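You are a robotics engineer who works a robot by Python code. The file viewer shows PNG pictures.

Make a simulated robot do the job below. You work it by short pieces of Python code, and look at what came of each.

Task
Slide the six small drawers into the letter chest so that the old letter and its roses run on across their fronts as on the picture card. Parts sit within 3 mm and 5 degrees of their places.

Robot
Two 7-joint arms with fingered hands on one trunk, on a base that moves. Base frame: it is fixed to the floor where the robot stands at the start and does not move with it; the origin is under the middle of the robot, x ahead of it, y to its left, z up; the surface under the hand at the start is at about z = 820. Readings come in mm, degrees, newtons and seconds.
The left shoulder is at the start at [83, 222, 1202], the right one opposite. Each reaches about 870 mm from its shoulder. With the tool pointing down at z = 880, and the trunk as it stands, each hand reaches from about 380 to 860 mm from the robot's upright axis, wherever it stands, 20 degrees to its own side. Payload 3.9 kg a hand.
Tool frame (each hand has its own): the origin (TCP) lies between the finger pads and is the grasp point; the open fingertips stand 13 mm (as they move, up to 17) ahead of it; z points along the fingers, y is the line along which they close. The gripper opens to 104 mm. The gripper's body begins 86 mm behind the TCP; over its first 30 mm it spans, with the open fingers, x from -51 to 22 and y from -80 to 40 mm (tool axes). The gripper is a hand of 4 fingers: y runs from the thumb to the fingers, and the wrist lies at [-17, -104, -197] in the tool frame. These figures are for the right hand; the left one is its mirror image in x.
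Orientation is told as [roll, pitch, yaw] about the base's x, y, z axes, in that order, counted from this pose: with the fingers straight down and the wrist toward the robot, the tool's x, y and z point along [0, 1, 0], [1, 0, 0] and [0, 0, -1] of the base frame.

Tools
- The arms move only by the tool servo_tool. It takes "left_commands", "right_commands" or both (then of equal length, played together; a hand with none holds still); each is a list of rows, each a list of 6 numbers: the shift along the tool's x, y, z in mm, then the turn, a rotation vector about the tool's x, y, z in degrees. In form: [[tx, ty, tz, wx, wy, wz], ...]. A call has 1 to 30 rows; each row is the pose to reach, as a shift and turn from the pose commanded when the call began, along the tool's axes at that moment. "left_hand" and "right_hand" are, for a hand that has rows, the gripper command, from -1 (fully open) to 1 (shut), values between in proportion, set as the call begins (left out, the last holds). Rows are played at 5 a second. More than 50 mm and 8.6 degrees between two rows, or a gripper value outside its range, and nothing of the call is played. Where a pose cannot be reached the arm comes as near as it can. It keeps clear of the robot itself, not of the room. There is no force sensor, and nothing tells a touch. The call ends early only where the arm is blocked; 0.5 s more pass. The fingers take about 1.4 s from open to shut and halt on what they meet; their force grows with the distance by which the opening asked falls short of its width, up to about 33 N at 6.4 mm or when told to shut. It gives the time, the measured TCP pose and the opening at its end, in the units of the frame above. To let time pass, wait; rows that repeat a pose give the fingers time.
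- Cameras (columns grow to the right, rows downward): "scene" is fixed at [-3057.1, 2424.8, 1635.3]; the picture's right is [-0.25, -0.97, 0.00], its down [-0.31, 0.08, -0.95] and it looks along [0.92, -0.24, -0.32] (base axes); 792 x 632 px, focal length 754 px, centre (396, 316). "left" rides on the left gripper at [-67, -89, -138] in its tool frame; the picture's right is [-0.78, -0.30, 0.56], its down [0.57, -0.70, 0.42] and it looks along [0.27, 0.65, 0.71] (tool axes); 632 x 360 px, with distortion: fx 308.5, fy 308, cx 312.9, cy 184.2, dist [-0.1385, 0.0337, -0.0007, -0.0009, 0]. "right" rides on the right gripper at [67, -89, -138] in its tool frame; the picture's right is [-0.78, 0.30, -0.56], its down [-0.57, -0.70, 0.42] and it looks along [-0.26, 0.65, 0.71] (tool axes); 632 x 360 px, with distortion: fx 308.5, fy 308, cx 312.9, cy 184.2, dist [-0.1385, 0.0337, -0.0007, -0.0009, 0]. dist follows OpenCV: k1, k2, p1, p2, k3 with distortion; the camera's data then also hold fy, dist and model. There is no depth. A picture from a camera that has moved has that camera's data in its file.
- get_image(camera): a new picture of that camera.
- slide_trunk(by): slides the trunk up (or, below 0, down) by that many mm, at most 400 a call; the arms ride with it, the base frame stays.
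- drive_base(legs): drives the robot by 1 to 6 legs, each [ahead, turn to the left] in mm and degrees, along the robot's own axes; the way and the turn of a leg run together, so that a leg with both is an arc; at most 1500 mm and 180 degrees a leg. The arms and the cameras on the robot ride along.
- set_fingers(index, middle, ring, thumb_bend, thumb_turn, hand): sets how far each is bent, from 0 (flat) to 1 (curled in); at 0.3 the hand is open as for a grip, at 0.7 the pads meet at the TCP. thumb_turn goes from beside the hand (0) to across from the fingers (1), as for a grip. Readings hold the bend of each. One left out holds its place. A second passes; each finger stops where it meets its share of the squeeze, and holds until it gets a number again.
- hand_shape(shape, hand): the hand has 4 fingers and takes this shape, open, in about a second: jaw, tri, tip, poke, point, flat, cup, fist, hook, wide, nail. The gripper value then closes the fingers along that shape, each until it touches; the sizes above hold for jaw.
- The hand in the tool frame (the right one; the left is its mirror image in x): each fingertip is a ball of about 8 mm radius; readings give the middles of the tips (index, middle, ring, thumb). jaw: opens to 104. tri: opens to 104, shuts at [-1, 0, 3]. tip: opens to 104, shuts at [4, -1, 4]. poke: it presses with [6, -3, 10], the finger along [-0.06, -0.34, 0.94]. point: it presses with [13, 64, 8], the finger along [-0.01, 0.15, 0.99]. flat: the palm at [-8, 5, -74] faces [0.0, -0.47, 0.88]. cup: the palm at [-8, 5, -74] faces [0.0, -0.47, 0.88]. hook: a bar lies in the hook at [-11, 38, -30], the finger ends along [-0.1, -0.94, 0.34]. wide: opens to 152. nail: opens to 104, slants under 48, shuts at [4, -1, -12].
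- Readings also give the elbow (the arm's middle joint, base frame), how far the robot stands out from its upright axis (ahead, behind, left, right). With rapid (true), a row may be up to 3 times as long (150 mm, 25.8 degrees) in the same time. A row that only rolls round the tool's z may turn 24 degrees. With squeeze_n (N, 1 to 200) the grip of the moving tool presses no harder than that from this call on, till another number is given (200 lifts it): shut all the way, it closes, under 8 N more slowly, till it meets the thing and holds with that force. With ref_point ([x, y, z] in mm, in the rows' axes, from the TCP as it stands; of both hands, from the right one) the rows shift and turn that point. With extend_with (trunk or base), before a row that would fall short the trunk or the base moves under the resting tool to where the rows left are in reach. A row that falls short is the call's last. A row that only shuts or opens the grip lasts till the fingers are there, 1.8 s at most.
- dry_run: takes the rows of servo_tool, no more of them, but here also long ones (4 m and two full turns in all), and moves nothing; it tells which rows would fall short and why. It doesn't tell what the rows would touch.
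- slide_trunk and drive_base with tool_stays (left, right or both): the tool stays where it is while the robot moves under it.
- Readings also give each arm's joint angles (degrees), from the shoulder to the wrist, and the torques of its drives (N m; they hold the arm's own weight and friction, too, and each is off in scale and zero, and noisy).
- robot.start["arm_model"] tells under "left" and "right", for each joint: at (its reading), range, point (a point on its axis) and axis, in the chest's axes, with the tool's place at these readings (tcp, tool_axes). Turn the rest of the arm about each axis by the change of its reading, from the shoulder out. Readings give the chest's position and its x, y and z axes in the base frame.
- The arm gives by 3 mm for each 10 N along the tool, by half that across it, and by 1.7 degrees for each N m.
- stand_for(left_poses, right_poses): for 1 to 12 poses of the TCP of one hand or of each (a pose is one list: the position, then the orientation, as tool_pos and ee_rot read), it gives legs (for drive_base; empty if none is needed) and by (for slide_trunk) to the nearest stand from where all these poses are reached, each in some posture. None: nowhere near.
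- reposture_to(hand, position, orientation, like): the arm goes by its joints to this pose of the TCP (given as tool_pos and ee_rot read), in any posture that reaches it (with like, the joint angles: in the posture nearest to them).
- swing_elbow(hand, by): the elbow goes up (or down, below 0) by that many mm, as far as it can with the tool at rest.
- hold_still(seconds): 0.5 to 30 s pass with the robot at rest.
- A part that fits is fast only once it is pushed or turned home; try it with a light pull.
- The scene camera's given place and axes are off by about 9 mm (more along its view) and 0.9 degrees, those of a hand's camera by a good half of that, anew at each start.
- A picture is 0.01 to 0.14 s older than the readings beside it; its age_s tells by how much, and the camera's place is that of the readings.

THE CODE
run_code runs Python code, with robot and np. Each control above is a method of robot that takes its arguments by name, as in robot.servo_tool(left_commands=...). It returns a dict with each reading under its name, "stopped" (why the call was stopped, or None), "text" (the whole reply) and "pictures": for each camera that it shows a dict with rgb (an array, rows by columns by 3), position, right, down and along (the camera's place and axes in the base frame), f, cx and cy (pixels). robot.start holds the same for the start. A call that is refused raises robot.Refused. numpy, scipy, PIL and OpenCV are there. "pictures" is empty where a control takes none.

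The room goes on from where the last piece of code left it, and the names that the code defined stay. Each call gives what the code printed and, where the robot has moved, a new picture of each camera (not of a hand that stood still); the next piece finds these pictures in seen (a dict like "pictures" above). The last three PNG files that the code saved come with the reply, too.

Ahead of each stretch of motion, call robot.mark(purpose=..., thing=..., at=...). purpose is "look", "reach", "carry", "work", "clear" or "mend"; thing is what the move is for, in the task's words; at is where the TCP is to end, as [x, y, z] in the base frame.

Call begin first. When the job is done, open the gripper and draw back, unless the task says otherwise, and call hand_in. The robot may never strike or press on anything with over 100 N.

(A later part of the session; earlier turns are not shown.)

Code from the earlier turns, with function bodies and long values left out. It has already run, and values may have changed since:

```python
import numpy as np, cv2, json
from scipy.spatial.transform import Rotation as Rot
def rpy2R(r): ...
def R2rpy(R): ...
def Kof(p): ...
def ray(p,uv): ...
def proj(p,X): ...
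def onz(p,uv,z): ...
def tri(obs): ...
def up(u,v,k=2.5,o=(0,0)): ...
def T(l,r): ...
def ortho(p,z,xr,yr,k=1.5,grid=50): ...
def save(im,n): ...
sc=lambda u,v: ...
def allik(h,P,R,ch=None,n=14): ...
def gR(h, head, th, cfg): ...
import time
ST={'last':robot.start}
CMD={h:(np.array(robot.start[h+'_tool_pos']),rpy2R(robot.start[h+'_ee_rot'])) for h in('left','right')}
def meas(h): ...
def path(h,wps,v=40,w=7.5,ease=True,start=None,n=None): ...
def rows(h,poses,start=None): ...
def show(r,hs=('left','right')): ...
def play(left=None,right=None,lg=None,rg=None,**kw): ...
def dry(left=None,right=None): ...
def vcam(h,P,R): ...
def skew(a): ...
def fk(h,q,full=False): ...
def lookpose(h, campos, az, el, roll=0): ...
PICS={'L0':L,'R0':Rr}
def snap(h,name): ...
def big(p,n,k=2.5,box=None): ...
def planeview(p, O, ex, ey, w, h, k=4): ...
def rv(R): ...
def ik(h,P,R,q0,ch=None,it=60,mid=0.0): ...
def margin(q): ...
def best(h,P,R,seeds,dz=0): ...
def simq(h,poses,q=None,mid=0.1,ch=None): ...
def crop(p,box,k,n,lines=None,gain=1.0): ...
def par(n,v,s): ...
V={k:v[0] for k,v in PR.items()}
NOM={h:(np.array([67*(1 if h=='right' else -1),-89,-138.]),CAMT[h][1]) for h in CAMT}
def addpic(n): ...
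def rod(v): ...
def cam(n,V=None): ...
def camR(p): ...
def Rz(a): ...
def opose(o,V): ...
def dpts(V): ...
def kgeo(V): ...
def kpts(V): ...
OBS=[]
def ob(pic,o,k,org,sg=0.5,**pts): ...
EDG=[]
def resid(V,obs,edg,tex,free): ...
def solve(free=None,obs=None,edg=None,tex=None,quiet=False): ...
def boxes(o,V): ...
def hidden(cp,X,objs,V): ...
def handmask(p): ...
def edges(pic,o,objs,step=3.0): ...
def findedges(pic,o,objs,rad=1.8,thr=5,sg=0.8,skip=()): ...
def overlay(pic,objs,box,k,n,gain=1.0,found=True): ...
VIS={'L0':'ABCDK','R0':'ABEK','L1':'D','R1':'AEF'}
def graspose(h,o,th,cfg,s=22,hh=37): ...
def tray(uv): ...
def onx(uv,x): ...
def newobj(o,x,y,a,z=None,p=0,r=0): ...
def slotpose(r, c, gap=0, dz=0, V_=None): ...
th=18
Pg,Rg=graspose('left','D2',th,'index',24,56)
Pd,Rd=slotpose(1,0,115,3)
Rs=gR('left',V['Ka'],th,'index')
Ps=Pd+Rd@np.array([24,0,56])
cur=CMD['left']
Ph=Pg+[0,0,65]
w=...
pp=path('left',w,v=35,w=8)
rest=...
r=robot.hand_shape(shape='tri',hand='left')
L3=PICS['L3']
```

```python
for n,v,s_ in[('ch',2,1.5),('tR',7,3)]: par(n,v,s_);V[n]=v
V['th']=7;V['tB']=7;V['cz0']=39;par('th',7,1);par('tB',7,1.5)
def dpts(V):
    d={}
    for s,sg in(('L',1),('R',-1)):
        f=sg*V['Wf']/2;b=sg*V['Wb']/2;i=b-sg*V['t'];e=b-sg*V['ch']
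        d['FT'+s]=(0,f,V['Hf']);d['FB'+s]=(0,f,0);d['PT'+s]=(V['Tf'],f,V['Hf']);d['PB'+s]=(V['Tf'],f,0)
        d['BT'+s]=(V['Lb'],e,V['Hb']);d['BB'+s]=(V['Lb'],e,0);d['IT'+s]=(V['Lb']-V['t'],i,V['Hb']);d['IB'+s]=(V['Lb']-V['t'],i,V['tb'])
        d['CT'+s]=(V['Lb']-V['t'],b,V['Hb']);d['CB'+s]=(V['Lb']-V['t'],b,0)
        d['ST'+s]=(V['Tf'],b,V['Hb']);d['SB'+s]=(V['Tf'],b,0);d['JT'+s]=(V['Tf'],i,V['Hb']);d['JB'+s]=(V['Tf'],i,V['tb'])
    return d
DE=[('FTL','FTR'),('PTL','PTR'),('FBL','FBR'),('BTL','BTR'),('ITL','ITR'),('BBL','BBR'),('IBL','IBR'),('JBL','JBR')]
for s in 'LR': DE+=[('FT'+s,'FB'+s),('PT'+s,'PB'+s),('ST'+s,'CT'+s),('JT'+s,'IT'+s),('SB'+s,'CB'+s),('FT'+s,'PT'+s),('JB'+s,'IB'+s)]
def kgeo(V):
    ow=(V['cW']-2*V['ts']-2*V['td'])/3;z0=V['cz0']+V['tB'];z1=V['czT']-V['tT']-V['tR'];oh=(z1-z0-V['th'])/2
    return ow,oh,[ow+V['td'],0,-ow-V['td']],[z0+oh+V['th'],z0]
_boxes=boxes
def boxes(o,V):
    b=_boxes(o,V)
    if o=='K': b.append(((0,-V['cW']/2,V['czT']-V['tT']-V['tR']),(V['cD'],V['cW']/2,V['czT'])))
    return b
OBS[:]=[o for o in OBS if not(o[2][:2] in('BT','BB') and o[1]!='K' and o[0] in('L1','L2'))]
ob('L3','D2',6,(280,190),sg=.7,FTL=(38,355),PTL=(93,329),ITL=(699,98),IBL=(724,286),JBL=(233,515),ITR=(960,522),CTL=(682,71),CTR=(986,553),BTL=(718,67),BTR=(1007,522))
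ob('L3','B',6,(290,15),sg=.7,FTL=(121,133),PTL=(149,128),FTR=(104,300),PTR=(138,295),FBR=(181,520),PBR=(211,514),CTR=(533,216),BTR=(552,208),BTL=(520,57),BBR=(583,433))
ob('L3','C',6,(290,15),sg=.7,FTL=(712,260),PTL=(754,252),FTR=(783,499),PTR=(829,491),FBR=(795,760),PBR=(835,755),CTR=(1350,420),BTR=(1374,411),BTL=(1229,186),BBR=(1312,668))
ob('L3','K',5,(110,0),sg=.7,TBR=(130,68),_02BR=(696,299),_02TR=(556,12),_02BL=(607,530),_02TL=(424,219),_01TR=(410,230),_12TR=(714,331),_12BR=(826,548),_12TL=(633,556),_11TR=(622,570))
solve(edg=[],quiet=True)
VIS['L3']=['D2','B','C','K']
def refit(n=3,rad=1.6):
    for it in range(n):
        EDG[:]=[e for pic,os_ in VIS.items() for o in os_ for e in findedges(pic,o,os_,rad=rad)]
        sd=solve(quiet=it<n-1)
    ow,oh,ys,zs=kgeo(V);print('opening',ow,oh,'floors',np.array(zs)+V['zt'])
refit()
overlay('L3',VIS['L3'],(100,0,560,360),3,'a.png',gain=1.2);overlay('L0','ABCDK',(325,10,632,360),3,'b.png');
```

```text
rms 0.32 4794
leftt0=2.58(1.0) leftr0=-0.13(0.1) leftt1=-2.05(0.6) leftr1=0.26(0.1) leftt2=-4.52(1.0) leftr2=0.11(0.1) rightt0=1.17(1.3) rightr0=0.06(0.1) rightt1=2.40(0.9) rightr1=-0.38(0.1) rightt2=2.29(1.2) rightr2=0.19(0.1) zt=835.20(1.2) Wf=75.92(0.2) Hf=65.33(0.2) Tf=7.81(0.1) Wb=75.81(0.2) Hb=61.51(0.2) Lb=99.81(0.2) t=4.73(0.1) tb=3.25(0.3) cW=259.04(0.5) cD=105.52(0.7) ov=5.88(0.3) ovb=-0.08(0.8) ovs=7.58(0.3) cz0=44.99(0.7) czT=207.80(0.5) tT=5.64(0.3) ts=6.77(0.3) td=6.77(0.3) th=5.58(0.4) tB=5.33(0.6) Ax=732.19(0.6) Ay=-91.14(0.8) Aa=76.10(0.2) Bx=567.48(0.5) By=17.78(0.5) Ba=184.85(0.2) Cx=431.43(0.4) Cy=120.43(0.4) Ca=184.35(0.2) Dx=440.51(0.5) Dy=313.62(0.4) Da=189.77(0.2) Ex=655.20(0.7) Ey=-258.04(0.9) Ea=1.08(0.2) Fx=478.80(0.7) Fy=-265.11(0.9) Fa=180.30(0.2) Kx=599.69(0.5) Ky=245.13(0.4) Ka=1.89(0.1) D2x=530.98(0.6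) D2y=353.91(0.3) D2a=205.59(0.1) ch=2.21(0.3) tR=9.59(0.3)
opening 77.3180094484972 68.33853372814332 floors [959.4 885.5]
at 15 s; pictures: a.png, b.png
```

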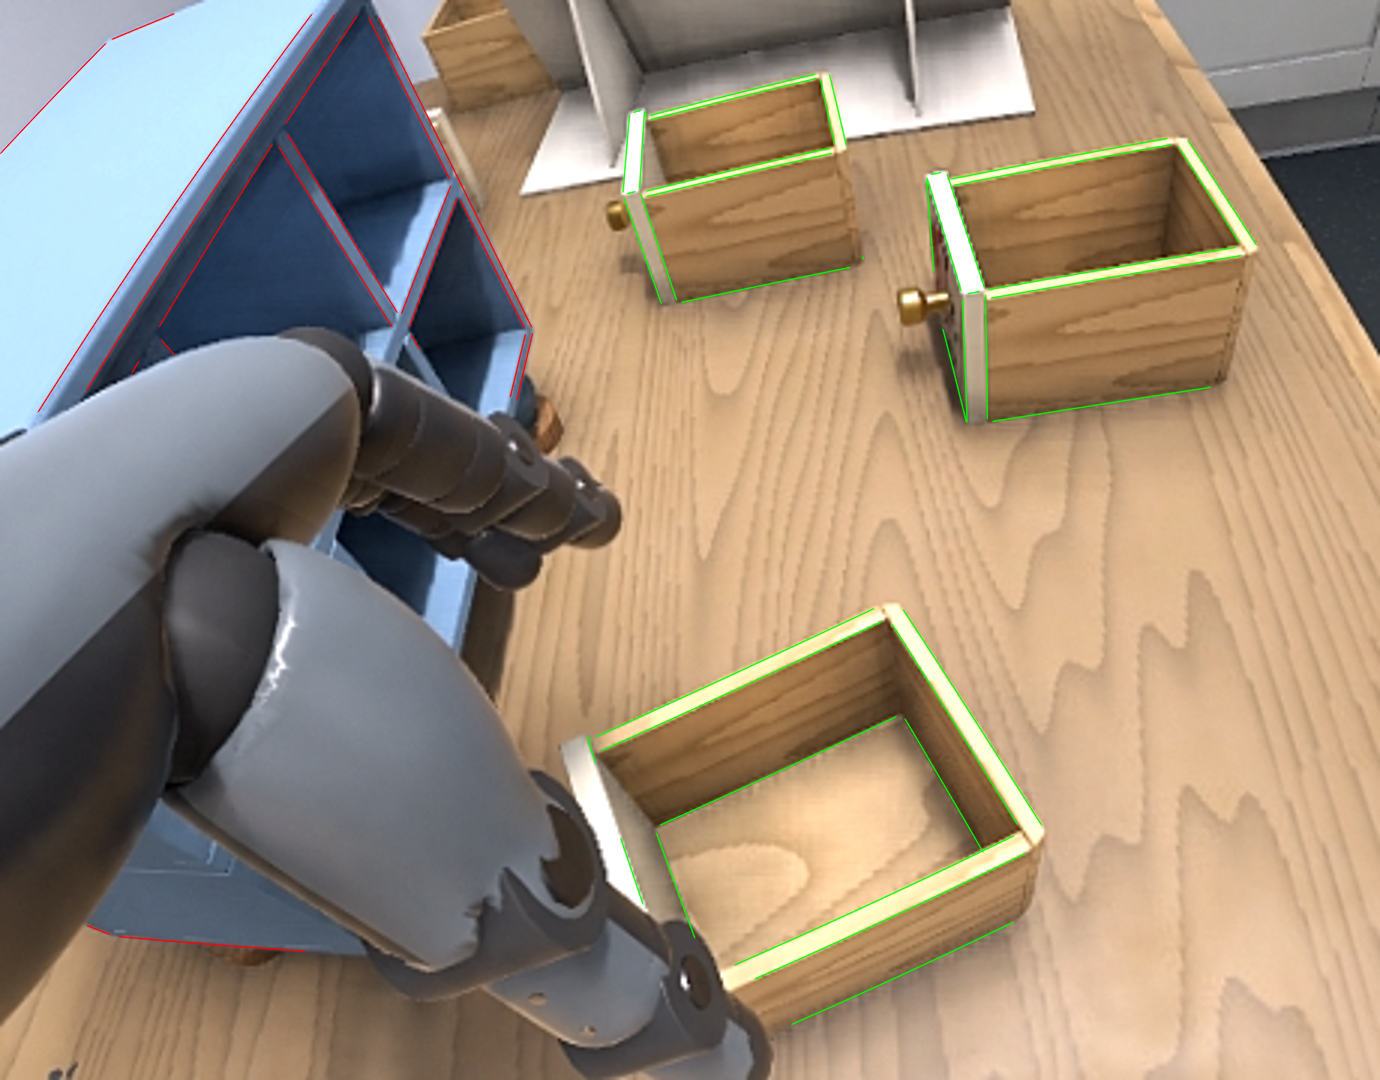

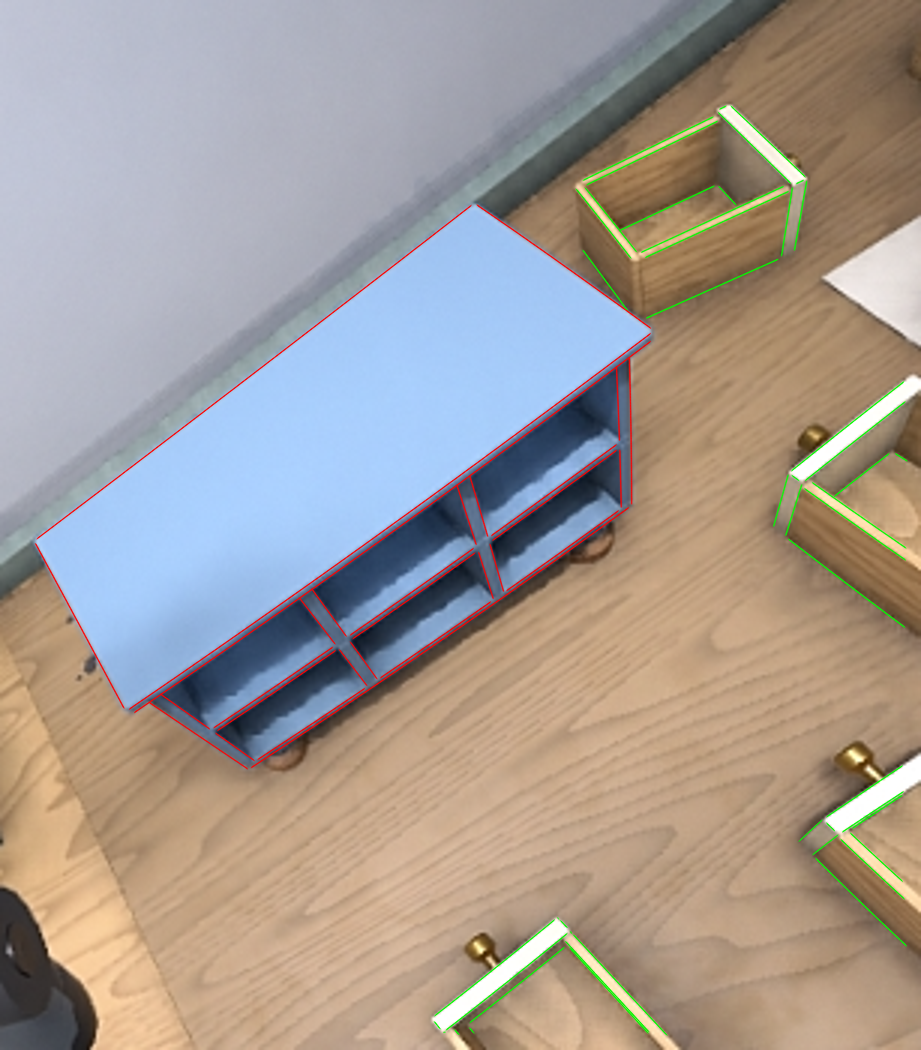

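```python
TH=18
Pg,Rg=graspose('left','D2',TH,'index',24,56);print(Pg)
robot.mark(purpose='reach',thing='bottom left drawer',at=[float(x) for x in Pg])
play(left=path('left',[(Pg,Rg)],v=20))
p=snap('left','L4');addpic('L4');overlay('L4',VIS['L3'],(100,0,560,360),3,'a.png',gain=1.2);print(ST['last']['left_fingertips'])
```

```text
[509.3 343.5 891.2]
t 16.6 stopped None
  left [509.7, 344.3, 893.6] [-18.0, -0.2, -64.8] gap 102.2 q [76.6, 82.9, -97.0, 84.7, 149.5, -61.2, -66.9] elb [233.7, 470.1, 1247.8] err [0.4 0.8 2.4]
[[-12.2, 55.6, 3.7], [11.1, 59.8, 4.1], [29.9, -6.4, -53.9], [-0.6, -59.5, 1.9]]
at 17 s; pictures: scene, left, a.png
```

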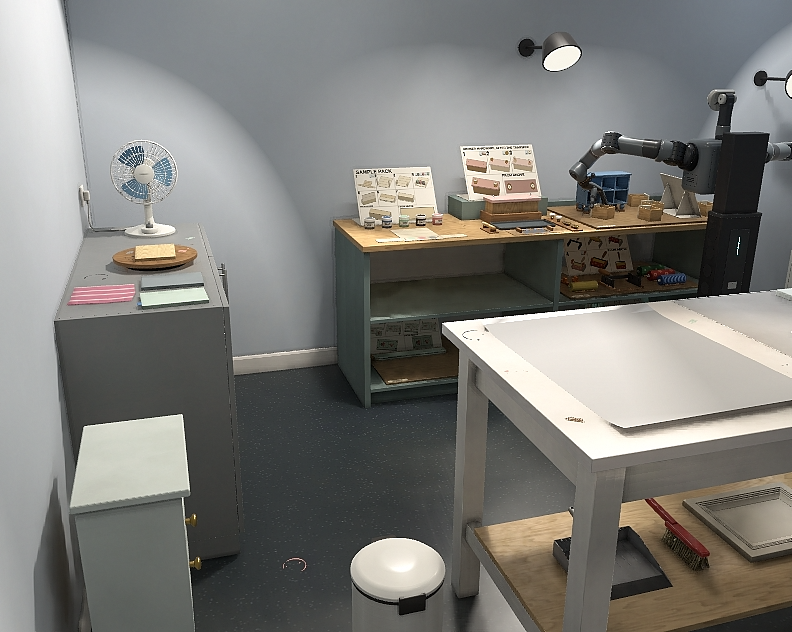

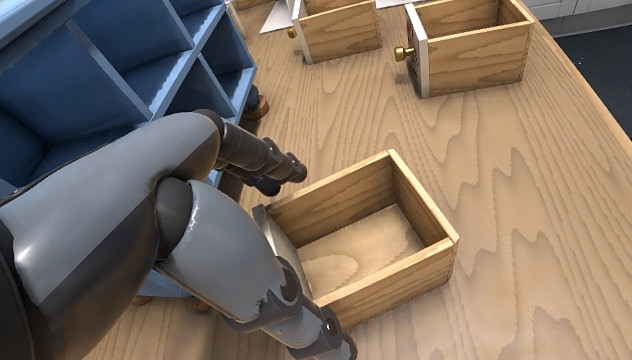

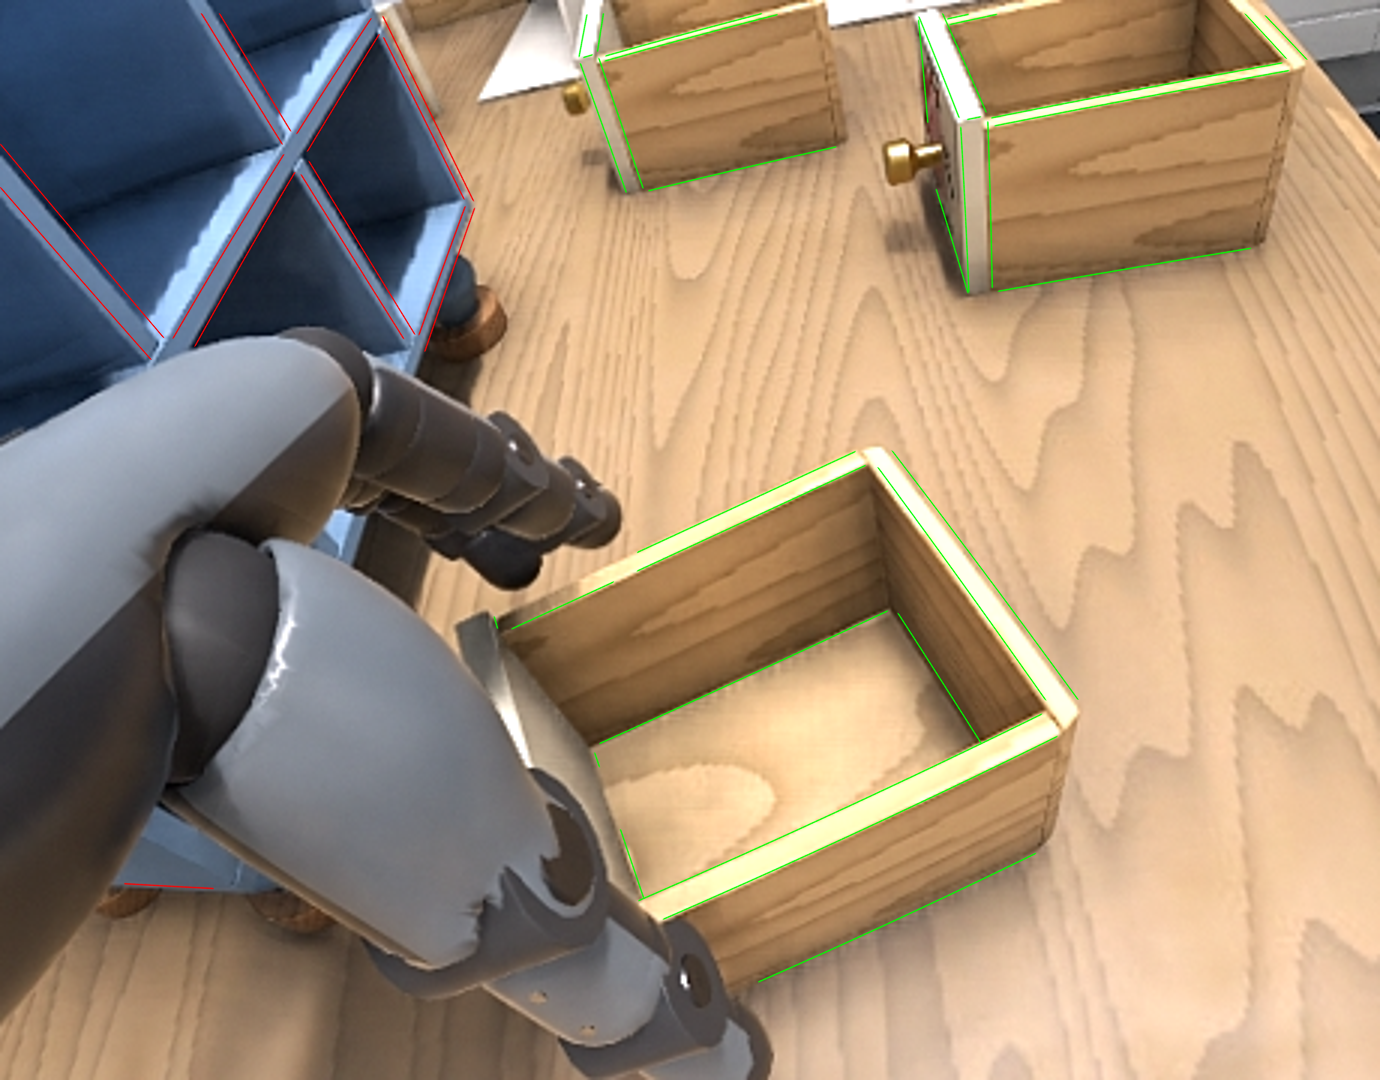

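```python
def tcpfrom(p):
    h=p['hand'];R=camR({k:p[k] for k in('right','down','along')})@NOM[h][1].T;return p['position']-R@NOM[h][0],R
for n in('L1','L2','L3','L4'): print(n,tcpfrom(PICS[n])[0],PICS[n]['tcp'])
robot.mark(purpose='reach',thing='bottom left drawer',at=[float(x) for x in Pg])
r=play(left=[CMD['left']],lg=1,squeeze_n=15)
print(r['left_fingertips'],r['left_bend'])
p=snap('left','L5');addpic('L5');overlay('L5',VIS['L3'],(100,0,560,360),3,'a.png',gain=1.2);
```

```text
L1 [405.6 311.  991.8] [404.8 311.4 989.8]
L2 [417.9 311.6 872.7] [417.4 311.6 873.1]
L3 [509.3 345.6 957.9] [508.  344.9 957.6]
L4 [510.8 344.6 892.8] [509.7 344.3 893.6]
t 18.3 stopped None
  left [509.5, 344.6, 893.8] [-18.0, -0.1, -64.8] gap 72.3 q [76.7, 82.9, -97.1, 84.8, 149.5, -61.2, -66.8] elb [232.7, 468.6, 1250.0] err [0.2 1.1 2.6]
[[-11.1, 42.5, 3.5], [10.9, 42.5, 3.7], [30.0, -7.0, -55.9], [0.9, -44.4, 2.6]] [0.43, 0.43, 0.97, 0.42, 0.99]
at 18 s; pictures: scene, left, a.png
```

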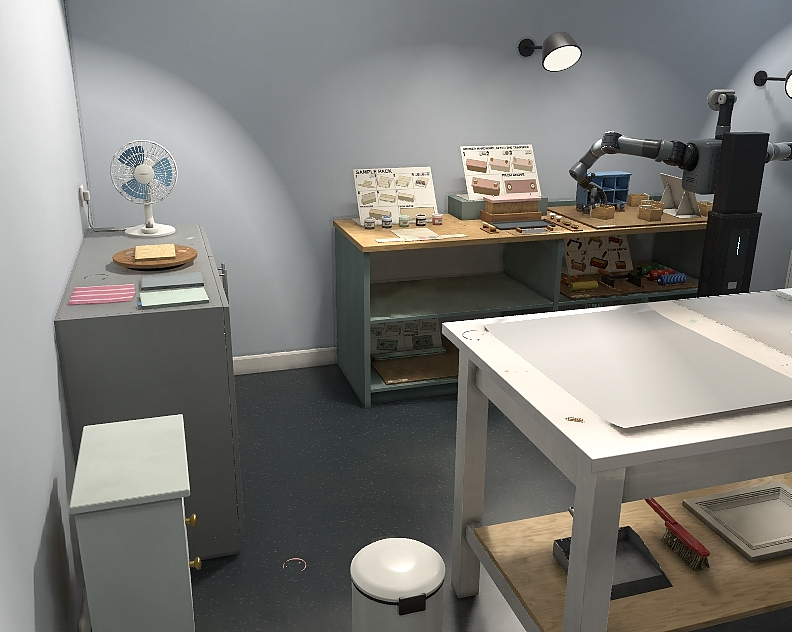

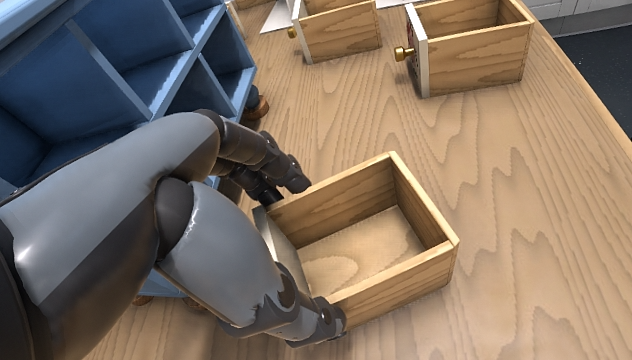

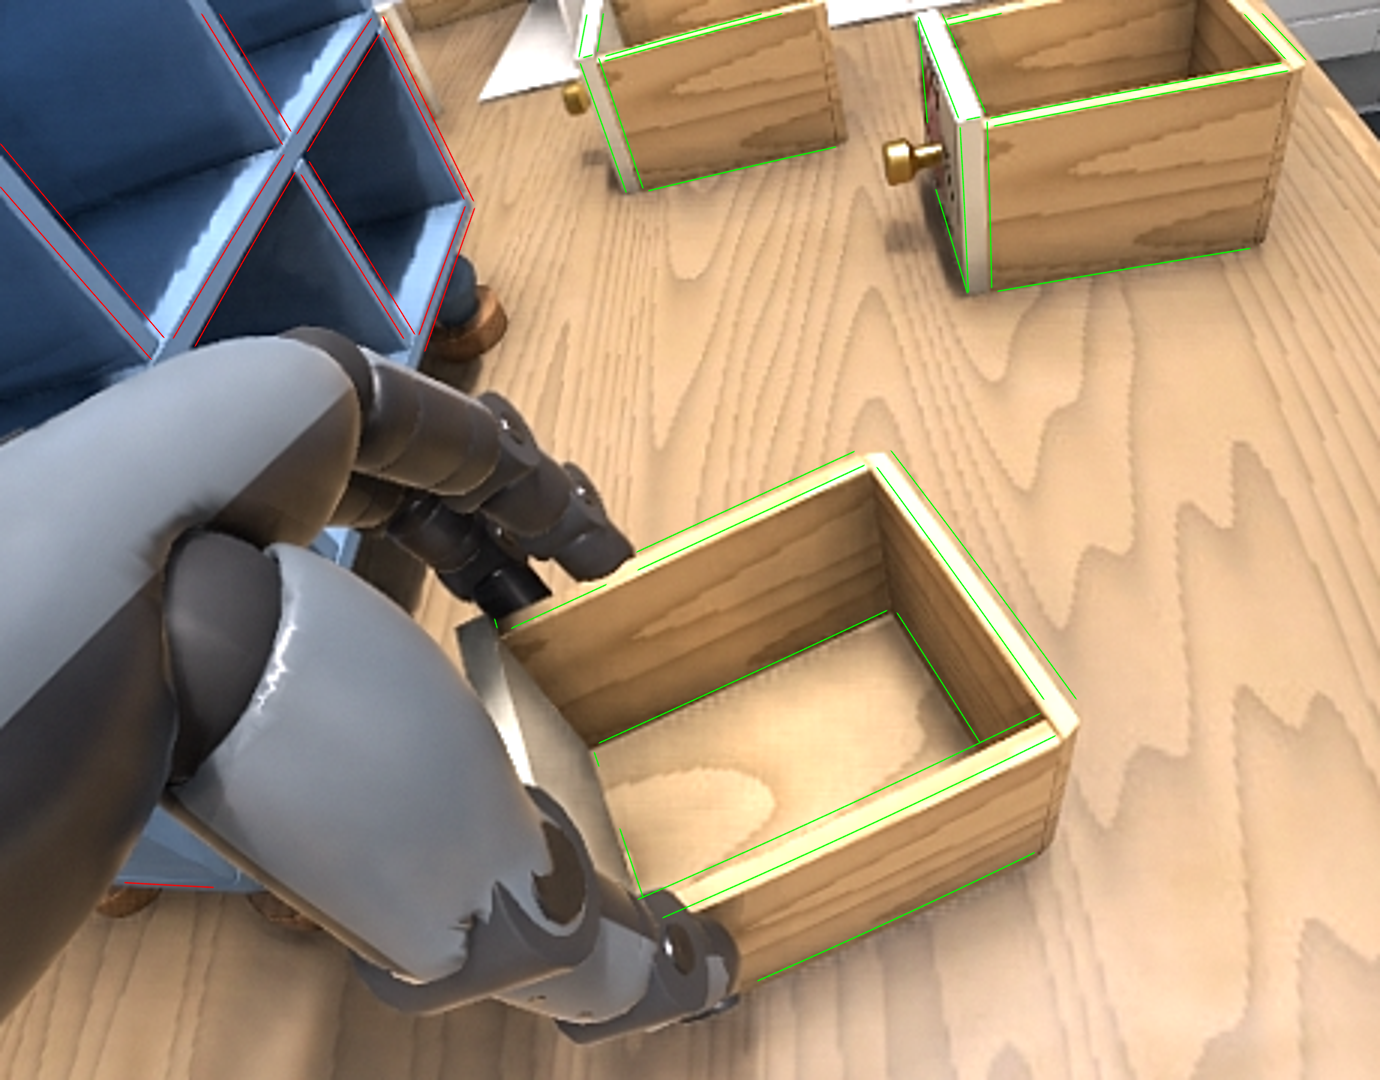

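```python
def inhand(h,o):
    P,R=opose(o,V);Pt,Rt=meas(h);return Rt.T@(P-Pt),Rt.T@R
def tcpfor(G,Pd,Rd):
    R=Rd@G[1].T;return Pd-R@G[0],R
G=inhand('left','D2');print(G[0])
Pd,Rd=slotpose(1,0,118,3);Ps,Rs=tcpfor(G,Pd,Rd);print(Ps,R2rpy(Rs))
P_,R_=CMD['left']
w=[(P_+[-4,-1,28],R_),(np.array([497,336,946]),gR('left',245,TH,'index')),(np.array([495,330,947]),gR('left',285,TH,'index')),(np.array([494,327,947]),gR('left',325,TH,'index')),(Ps,Rs)]
pp=path('left',w,v=25,w=7.5);print(len(pp))
r=dry(left=pp)
if 'every row' in r['text']:
    robot.mark(purpose='carry',thing='bottom left drawer',at=[float(x) for x in Ps])
    r=play(left=pp);print(r['left_fingertips'])
    p=snap('left','L6');addpic('L6')
    def sethand(o,h,G):
        Pt,Rt=meas(h);P=Pt+Rt@G[0];a,pi,ro=Rot.from_matrix(Rt@G[1]).as_euler('ZYX',degrees=True);newobj(o,P[0],P[1],a,P[2],pi,ro)
    sethand('D3','left',G)
    overlay('L6',['D3','K'],(200,0,632,360),3,'a.png',gain=1.2);
```

```text
[40.4  0.6 48.5]
[502.4 325.2 947.1] [-18.   -0.1  91.5]
24
every row is in reach
left fingertips at the last pose, as now bent (base frame): [[513.0, 369.0, 947.0], [492.0, 369.0, 941.0], [456.0, 318.0, 992.0], [503.0, 281.0, 944.0]]
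t 23.6 stopped None
  left [502.1, 325.9, 946.1] [-18.2, -0.2, 91.4] gap 69.5 q [84.8, 84.8, -105.7, 134.3, 53.6, -92.4, 170.4] elb [227.3, 466.5, 1275.0] err [-0.3  0.7 -1. ]
[[-11.1, 42.5, 3.5], [10.9, 42.5, 3.7], [30.4, -4.8, -63.5], [0.3, -44.0, 3.1]]
at 24 s; pictures: scene, left, a.png
```

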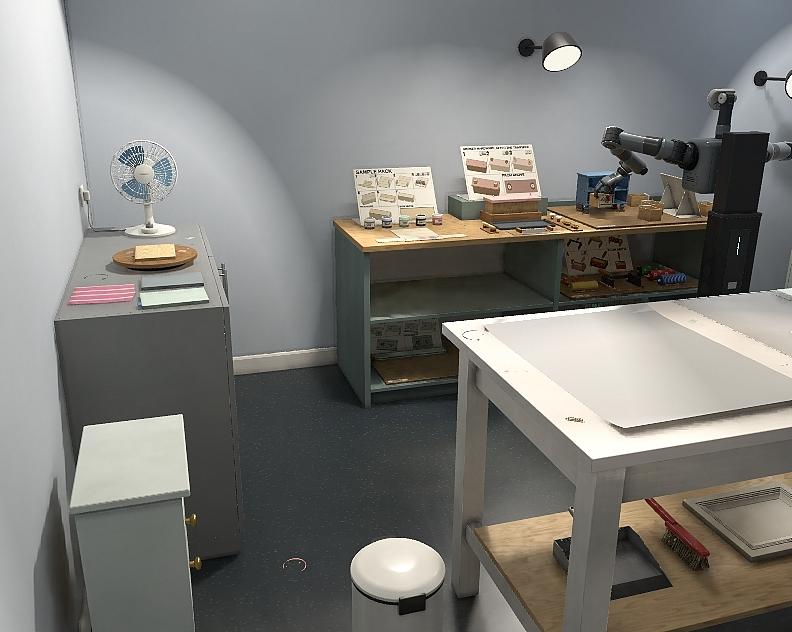

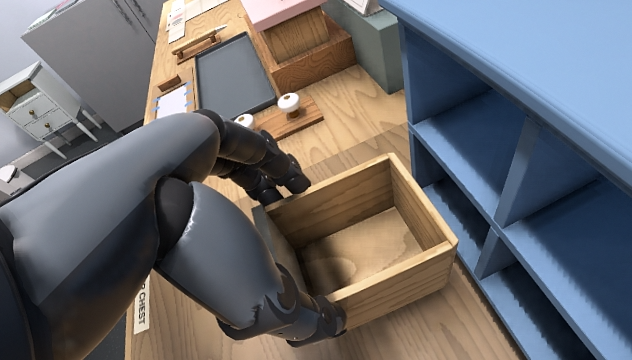

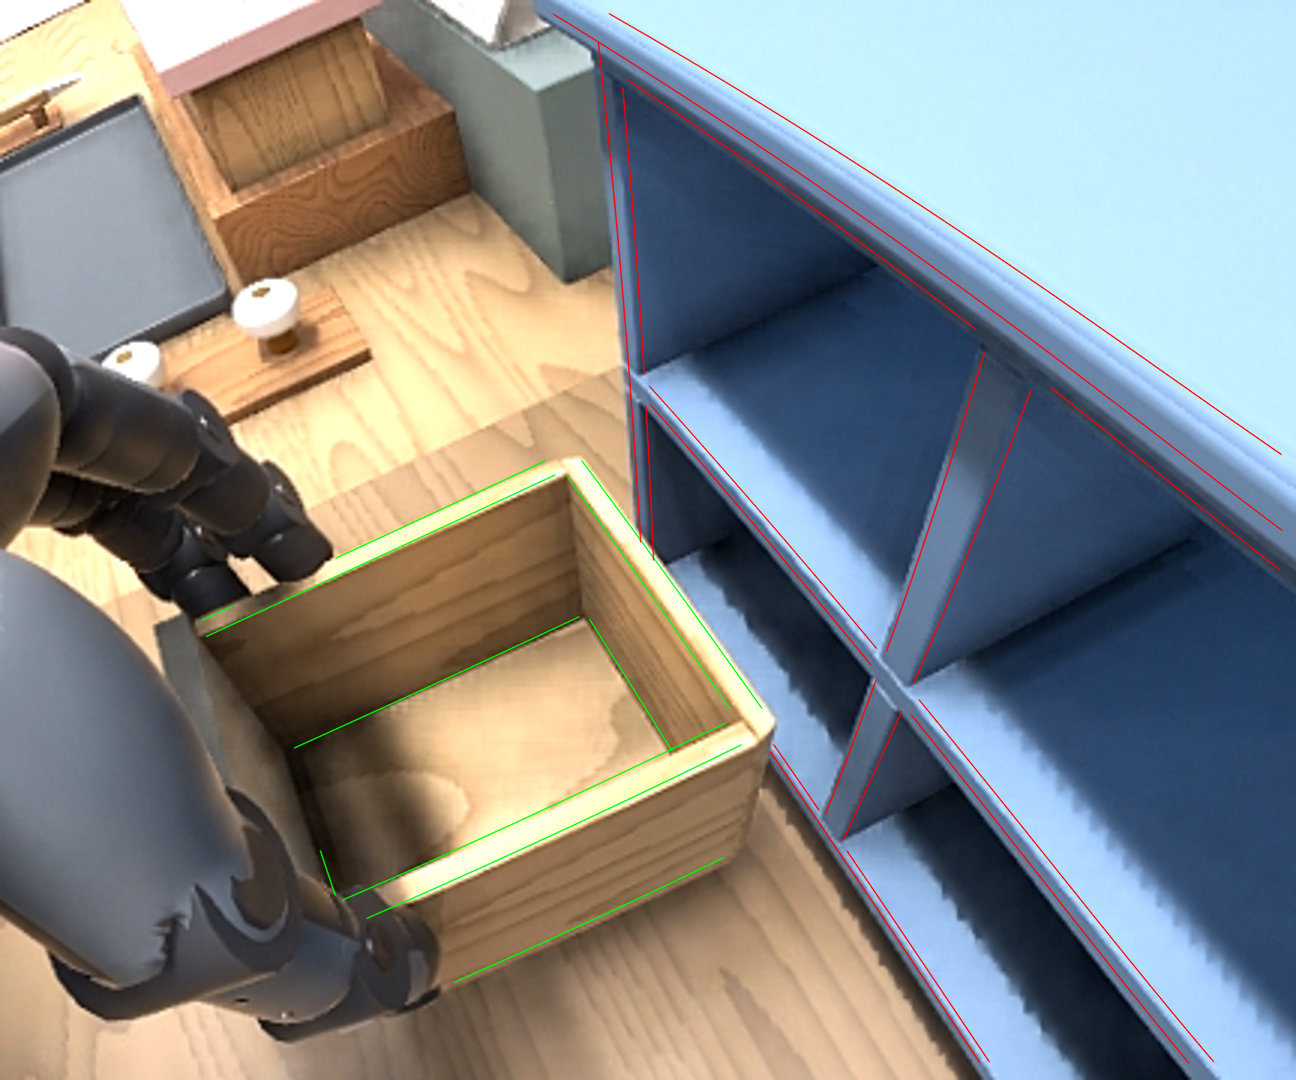

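```python
L6=PICS['L6']
MASKG=[[(0,195),(60,160),(195,102),(225,108),(275,128),(318,185),(300,200),(262,212),(296,268),(305,292),(350,300),(352,340),(290,355),(215,335),(150,280),(85,360),(0,360)]]
L6['mask']=MASKG
VIS['L4']=['D2','B','C','K'];VIS['L6']=['D3','K']
_fe=findedges
def findedges(pic,o,objs,rad=1.8,thr=5,sg=0.8,skip=()):
    if o=='K' and pic not in('L0','R0'): skip=list(skip)+[('TFL','TFR'),('UFL','UFR')]
    return _fe(pic,o,objs,rad,thr,sg,skip)
t0=time.time();refit(3,rad=1.8);print(time.time()-t0)
def rel(o,r,c):
    P,R=opose(o,V);Ps_,Rk=slotpose(r,c);f=Rk.T@(P-Ps_);b=Rk.T@(P+R@[V['Lb'],0,0]-Ps_)
    print(o,'front',f.round(2).tolist(),'back',b.round(2).tolist(),'yaw,pitch,roll',Rot.from_matrix(Rk.T@R).as_euler('ZYX',degrees=True).round(2).tolist())
rel('D3',1,0)
overlay('L6',['D3','K'],(380,100,600,360),5,'a.png',gain=1.2);crop(L6,(380,100,600,360),5,'b.png',gain=1.4);
```

```text
rms 0.3 6673
leftt0=3.73(0.5) leftr0=-0.18(0.1) leftt1=-1.76(0.4) leftr1=0.24(0.1) leftt2=-3.58(0.6) leftr2=0.10(0.1) rightt0=-0.07(0.9) rightr0=0.10(0.1) rightt1=2.90(0.8) rightr1=-0.37(0.1) rightt2=3.25(1.0) rightr2=0.17(0.1) zt=834.02(0.7) Wf=75.89(0.2) Hf=65.29(0.2) Tf=7.79(0.1) Wb=75.78(0.1) Hb=61.49(0.2) Lb=99.68(0.2) t=4.71(0.1) tb=3.25(0.2) cW=258.90(0.4) cD=105.36(0.7) ov=6.20(0.3) ovb=-0.15(0.7) ovs=7.58(0.3) cz0=44.95(0.5) czT=207.93(0.4) tT=2.07(1.0) ts=6.70(0.2) td=6.71(0.1) th=5.88(0.2) tB=5.75(0.4) Ax=732.12(0.6) Ay=-90.66(0.6) Aa=76.11(0.2) Bx=567.50(0.4) By=17.97(0.4) Ba=184.88(0.2) Cx=431.36(0.3) Cy=120.38(0.3) Ca=184.33(0.2) Dx=440.24(0.4) Dy=313.51(0.3) Da=189.81(0.2) Ex=655.48(0.7) Ey=-257.58(0.7) Ea=1.13(0.2) Fx=479.28(0.7) Fy=-264.73(0.8) Fa=180.34(0.2) Kx=599.41(0.3) Ky=245.21(0.3) Ka=1.95(0.1) D2x=530.62(0.3) D2y=353.88(0.3) D2a=205.70(0.1) ch=2.21(0.3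) tR=13.16(1.0) D3x=479.09(0.4) D3y=324.56(0.5) D3a=1.98(0.2) D3z=889.05(0.9) D3p=1.46(0.3) D3r=-0.12(0.2)
opening 77.35933648123574 68.06054967899651 floors [958.7 884.7]
22.052796125411987
D3 front [-117.55, -0.66, 4.33] back [-17.9, -0.63, 1.79] yaw,pitch,roll [0.02, 1.46, -0.12]
at 24 s; pictures: a.png, b.png
```

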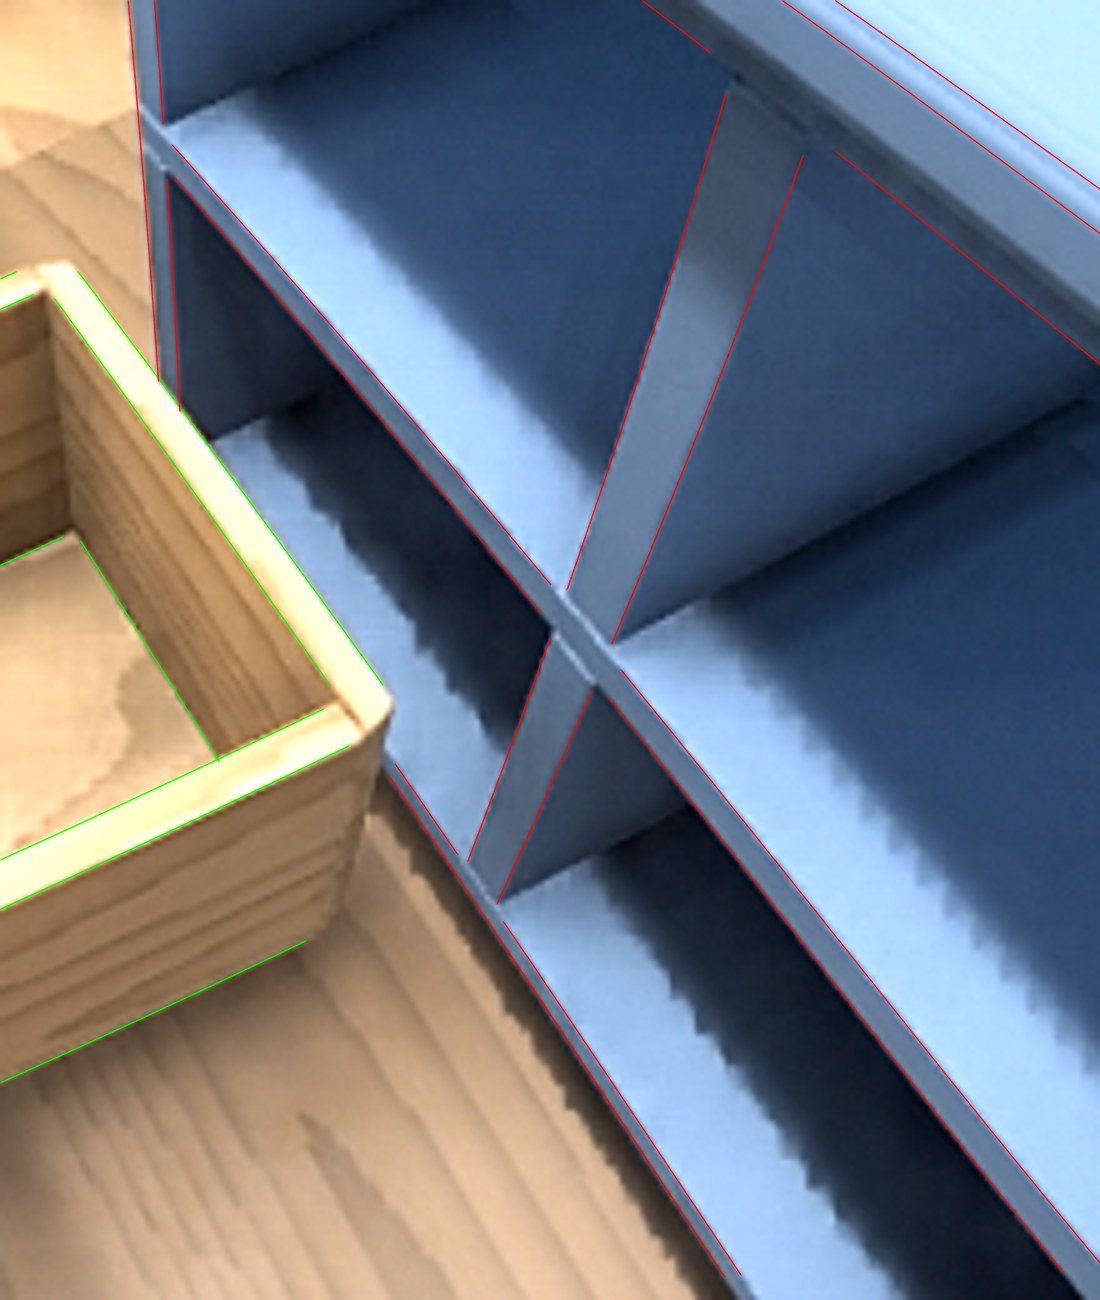

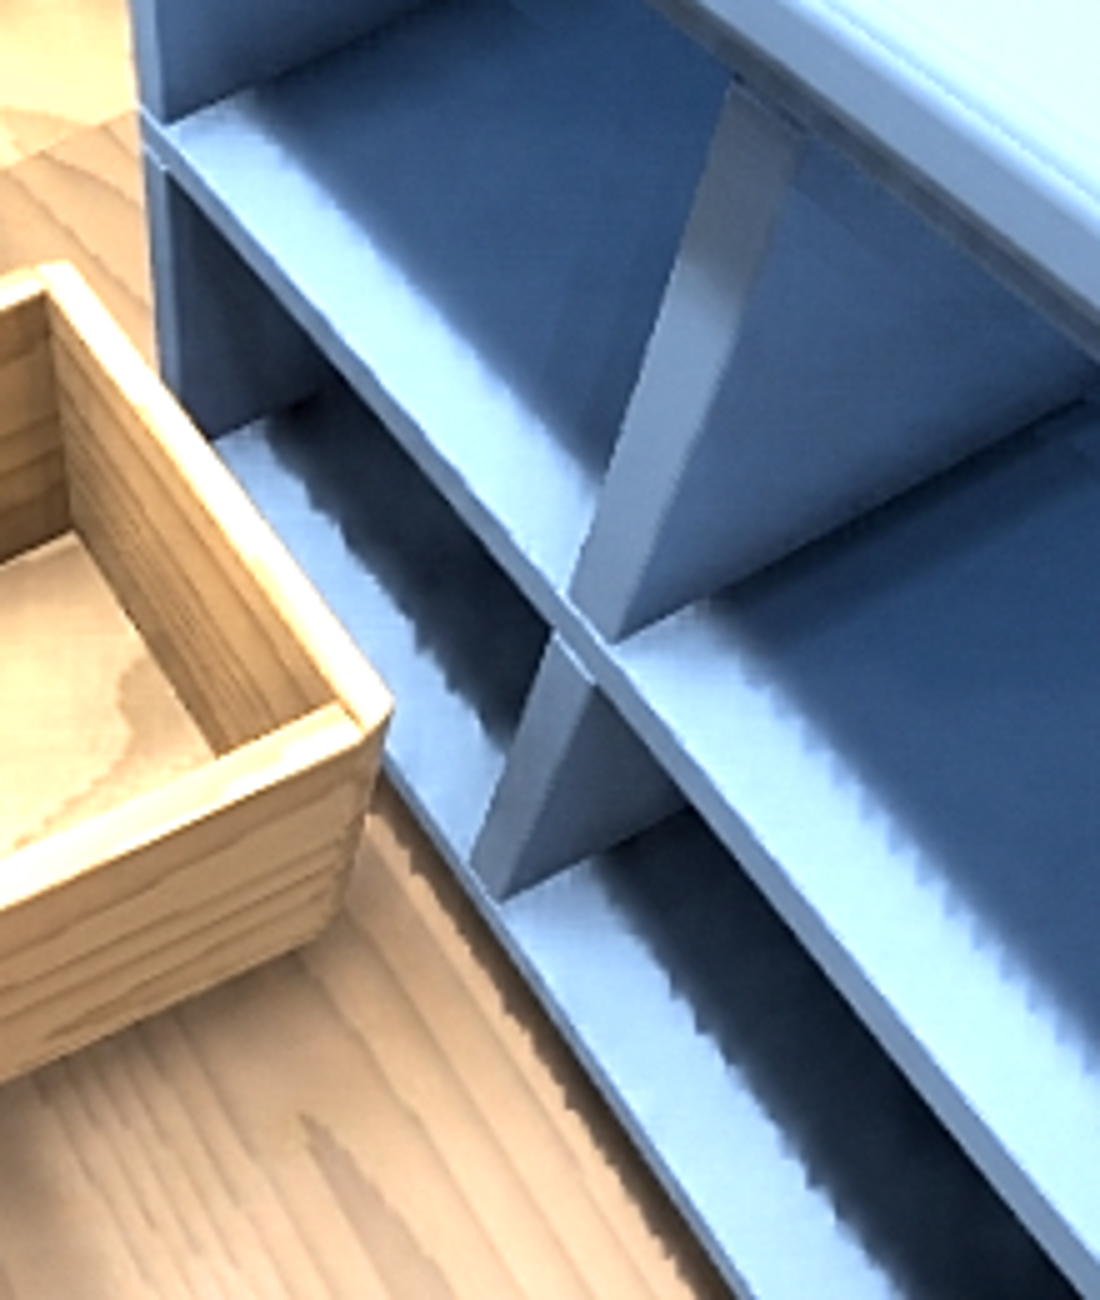

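```python
def cmdfor(h,o,Pd,Rd):
    # commanded TCP pose that takes the measured drawer o to pose (Pd,Rd)
    P,R=opose(o,V);Pc,Rc=CMD[h];D=Rd@R.T;return Pd+D@(Pc-P),D@Rc
def Ry(a): return rod(np.radians([0,a,0]))
def inpose(r,c,gap,dz,pitch=0):
    P,R=slotpose(r,c,gap,dz);return P,R@Ry(pitch)
w=[cmdfor('left','D3',*inpose(1,0,108,4.0,.7)),cmdfor('left','D3',*inpose(1,0,70,3.6,.7)),cmdfor('left','D3',*inpose(1,0,47,2.0,.7))]
G=inhand('left','D3')
pp=path('left',w,v=10);print(len(pp))
r=dry(left=pp)
if 'every row' in r['text']:
    robot.mark(purpose='carry',thing='bottom left drawer',at=[float(x) for x in w[-1][0]])
    r=play(left=pp);print(r['left_fingertips'])
    p=snap('left','L7');addpic('L7');p['mask']=MASKG;sethand('D4','left',G)
    overlay('L7',['D4','K'],(200,0,632,360),3,'a.png',gain=1.2);
```

```text
9
every row is in reach
left fingertips at the last pose, as now bent (base frame): [[582.0, 372.0, 946.0], [562.0, 371.0, 939.0], [523.0, 322.0, 997.0], [574.0, 285.0, 943.0]]
t 25.9 stopped None
  left [572.3, 328.5, 946.1] [-18.9, -0.3, 91.4] gap 69.5 q [86.7, 76.4, -105.0, 119.9, 56.9, -88.6, 165.5] elb [261.4, 445.7, 1264.8] err [0.2 0.4 1. ]
[[-11.1, 42.5, 3.5], [10.9, 42.5, 3.7], [30.4, -4.8, -63.5], [0.3, -44.0, 3.1]]
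at 26 s; pictures: scene, left, a.png
```

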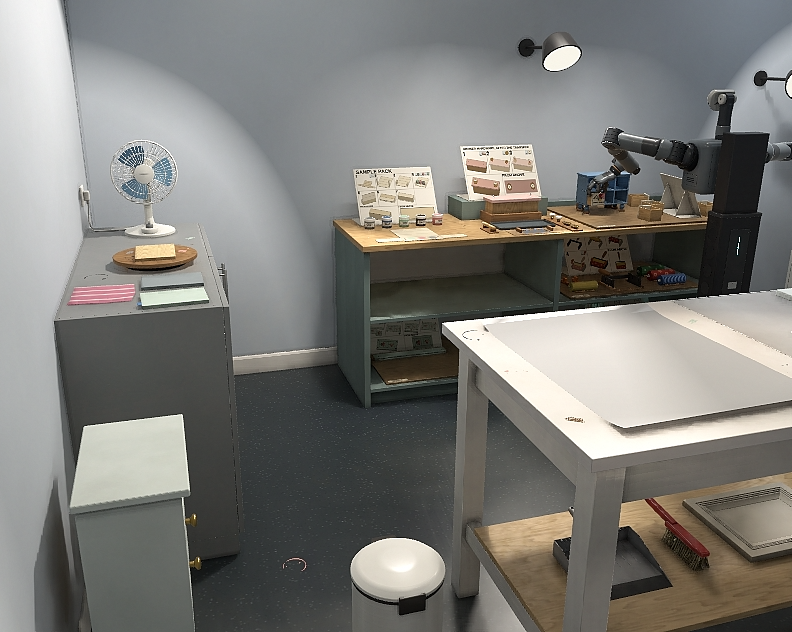

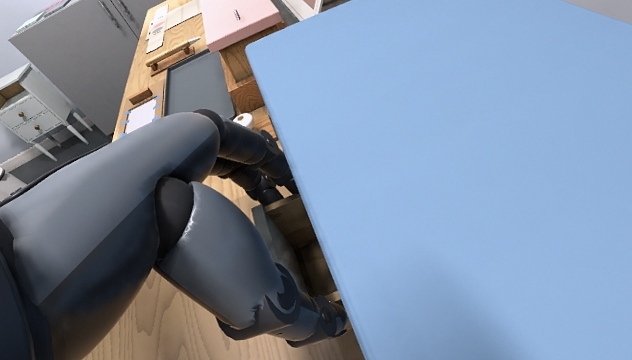

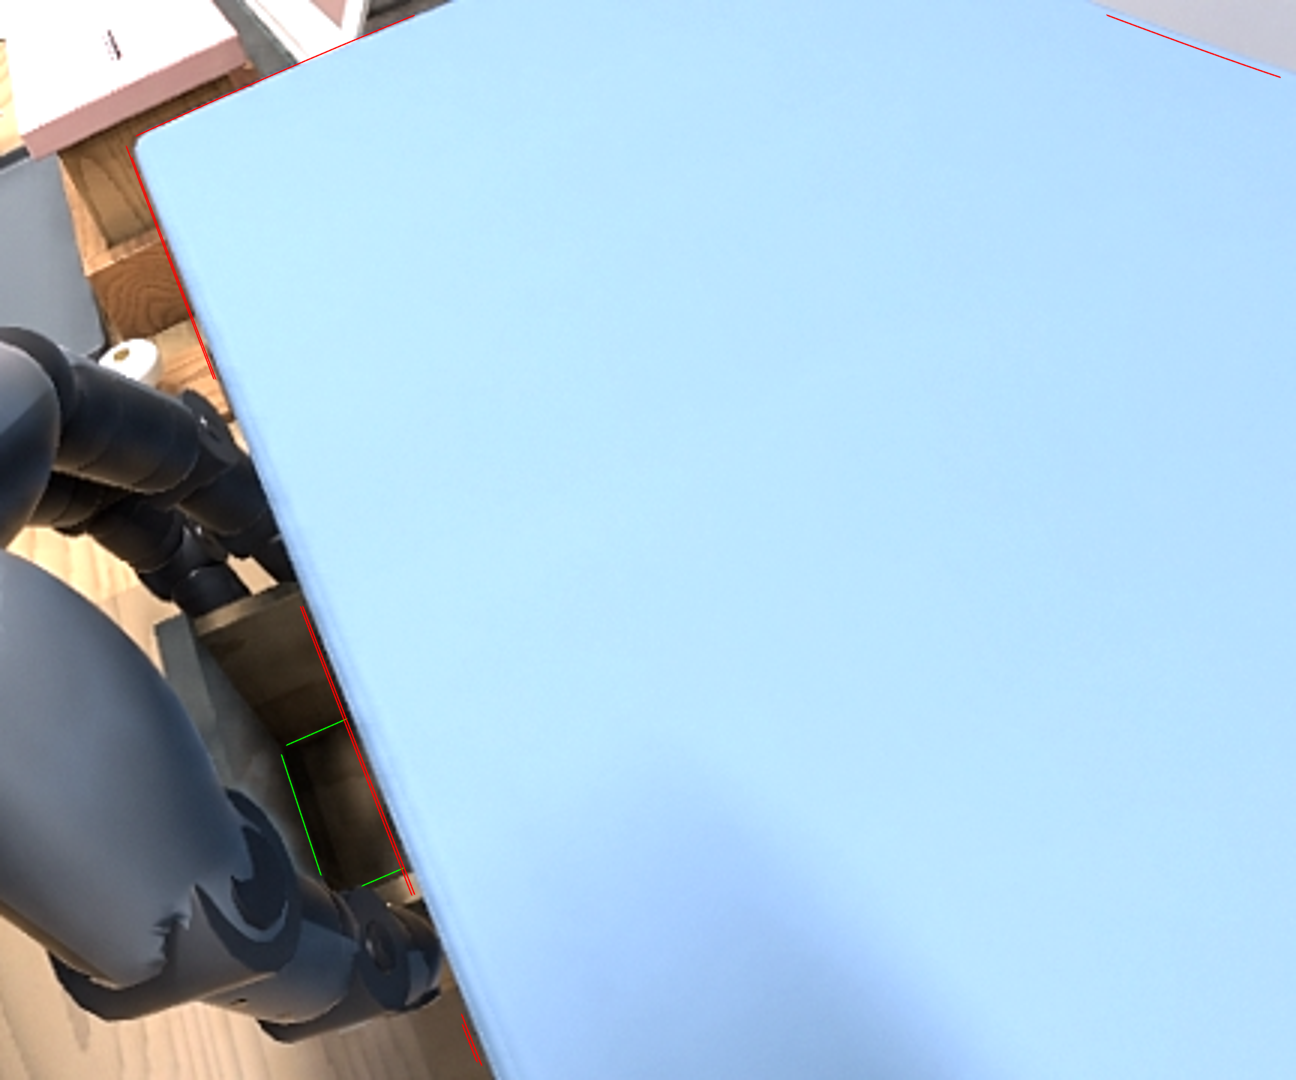

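```python
def knoblines(pic,o,Lk=20,Lh=10,rk=7,hk=None):
    P,R=opose(o,V);hk=hk or V['Hf']/2;a=np.linspace(0,2*np.pi,30);c=cam(pic);ls=[]
    for u,rr,col in((-Lk,rk,(0,255,255)),(-Lk+Lh,rk,(255,0,255)),(0,3,(0,255,0))):
        ls.append((proj(c,P+np.c_[np.full(30,u),rr*np.cos(a),hk+rr*np.sin(a)]@R.T),col))
    return ls
ims=[]
for pic,o in(('L1','D'),('L4','C'),('R1','F'),('R0','B')):
    ls=knoblines(pic,o);m=ls[1][0].mean(0).round().astype(int);ims.append(crop(PICS[pic],(m[0]-25,m[1]-25,m[0]+25,m[1]+25),8,None,ls))
save(np.hstack(ims),'a.png')
TIP={'left':np.array([-12.,57.5,3.5]),'right':np.array([12.5,58,3.])}
LK=20.
def pushpose(h,r,c,gap,dz=0,th=TH,cfg='index',tip=None):
    P,R=slotpose(r,c,gap);Rt=gR(h,V['Ka'],th,cfg);tip=TIP[h] if tip is None else tip
    return P+R@np.array([-LK-7.5,0,V['Hf']/2+dz])-Rt@tip,Rt
P_,R_=CMD['left'];ax=Rz(V['Ka'])[:,0]
pre=pushpose('left',1,0,47+4+8,-6);end=pushpose('left',1,0,-0.5,0);print(P_,pre[0],end[0])
pp=[CMD['left']]*2+path('left',[(P_-ax*50+[0,0,1],R_),((P_-ax*78)*.65+pre[0]*.35,R_),pre],v=25)
dry(left=pp+[end]);
```

```text
[572.1 328.1 945.1] [499.6 268.4 911. ] [559.  270.4 917. ]
every row is in reach
left fingertips at the last pose, as now bent (base frame): [[569.0, 314.0, 917.0], [548.0, 314.0, 910.0], [510.0, 264.0, 969.0], [561.0, 227.0, 915.0]]
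at 26 s; pictures: scene, a.png
```

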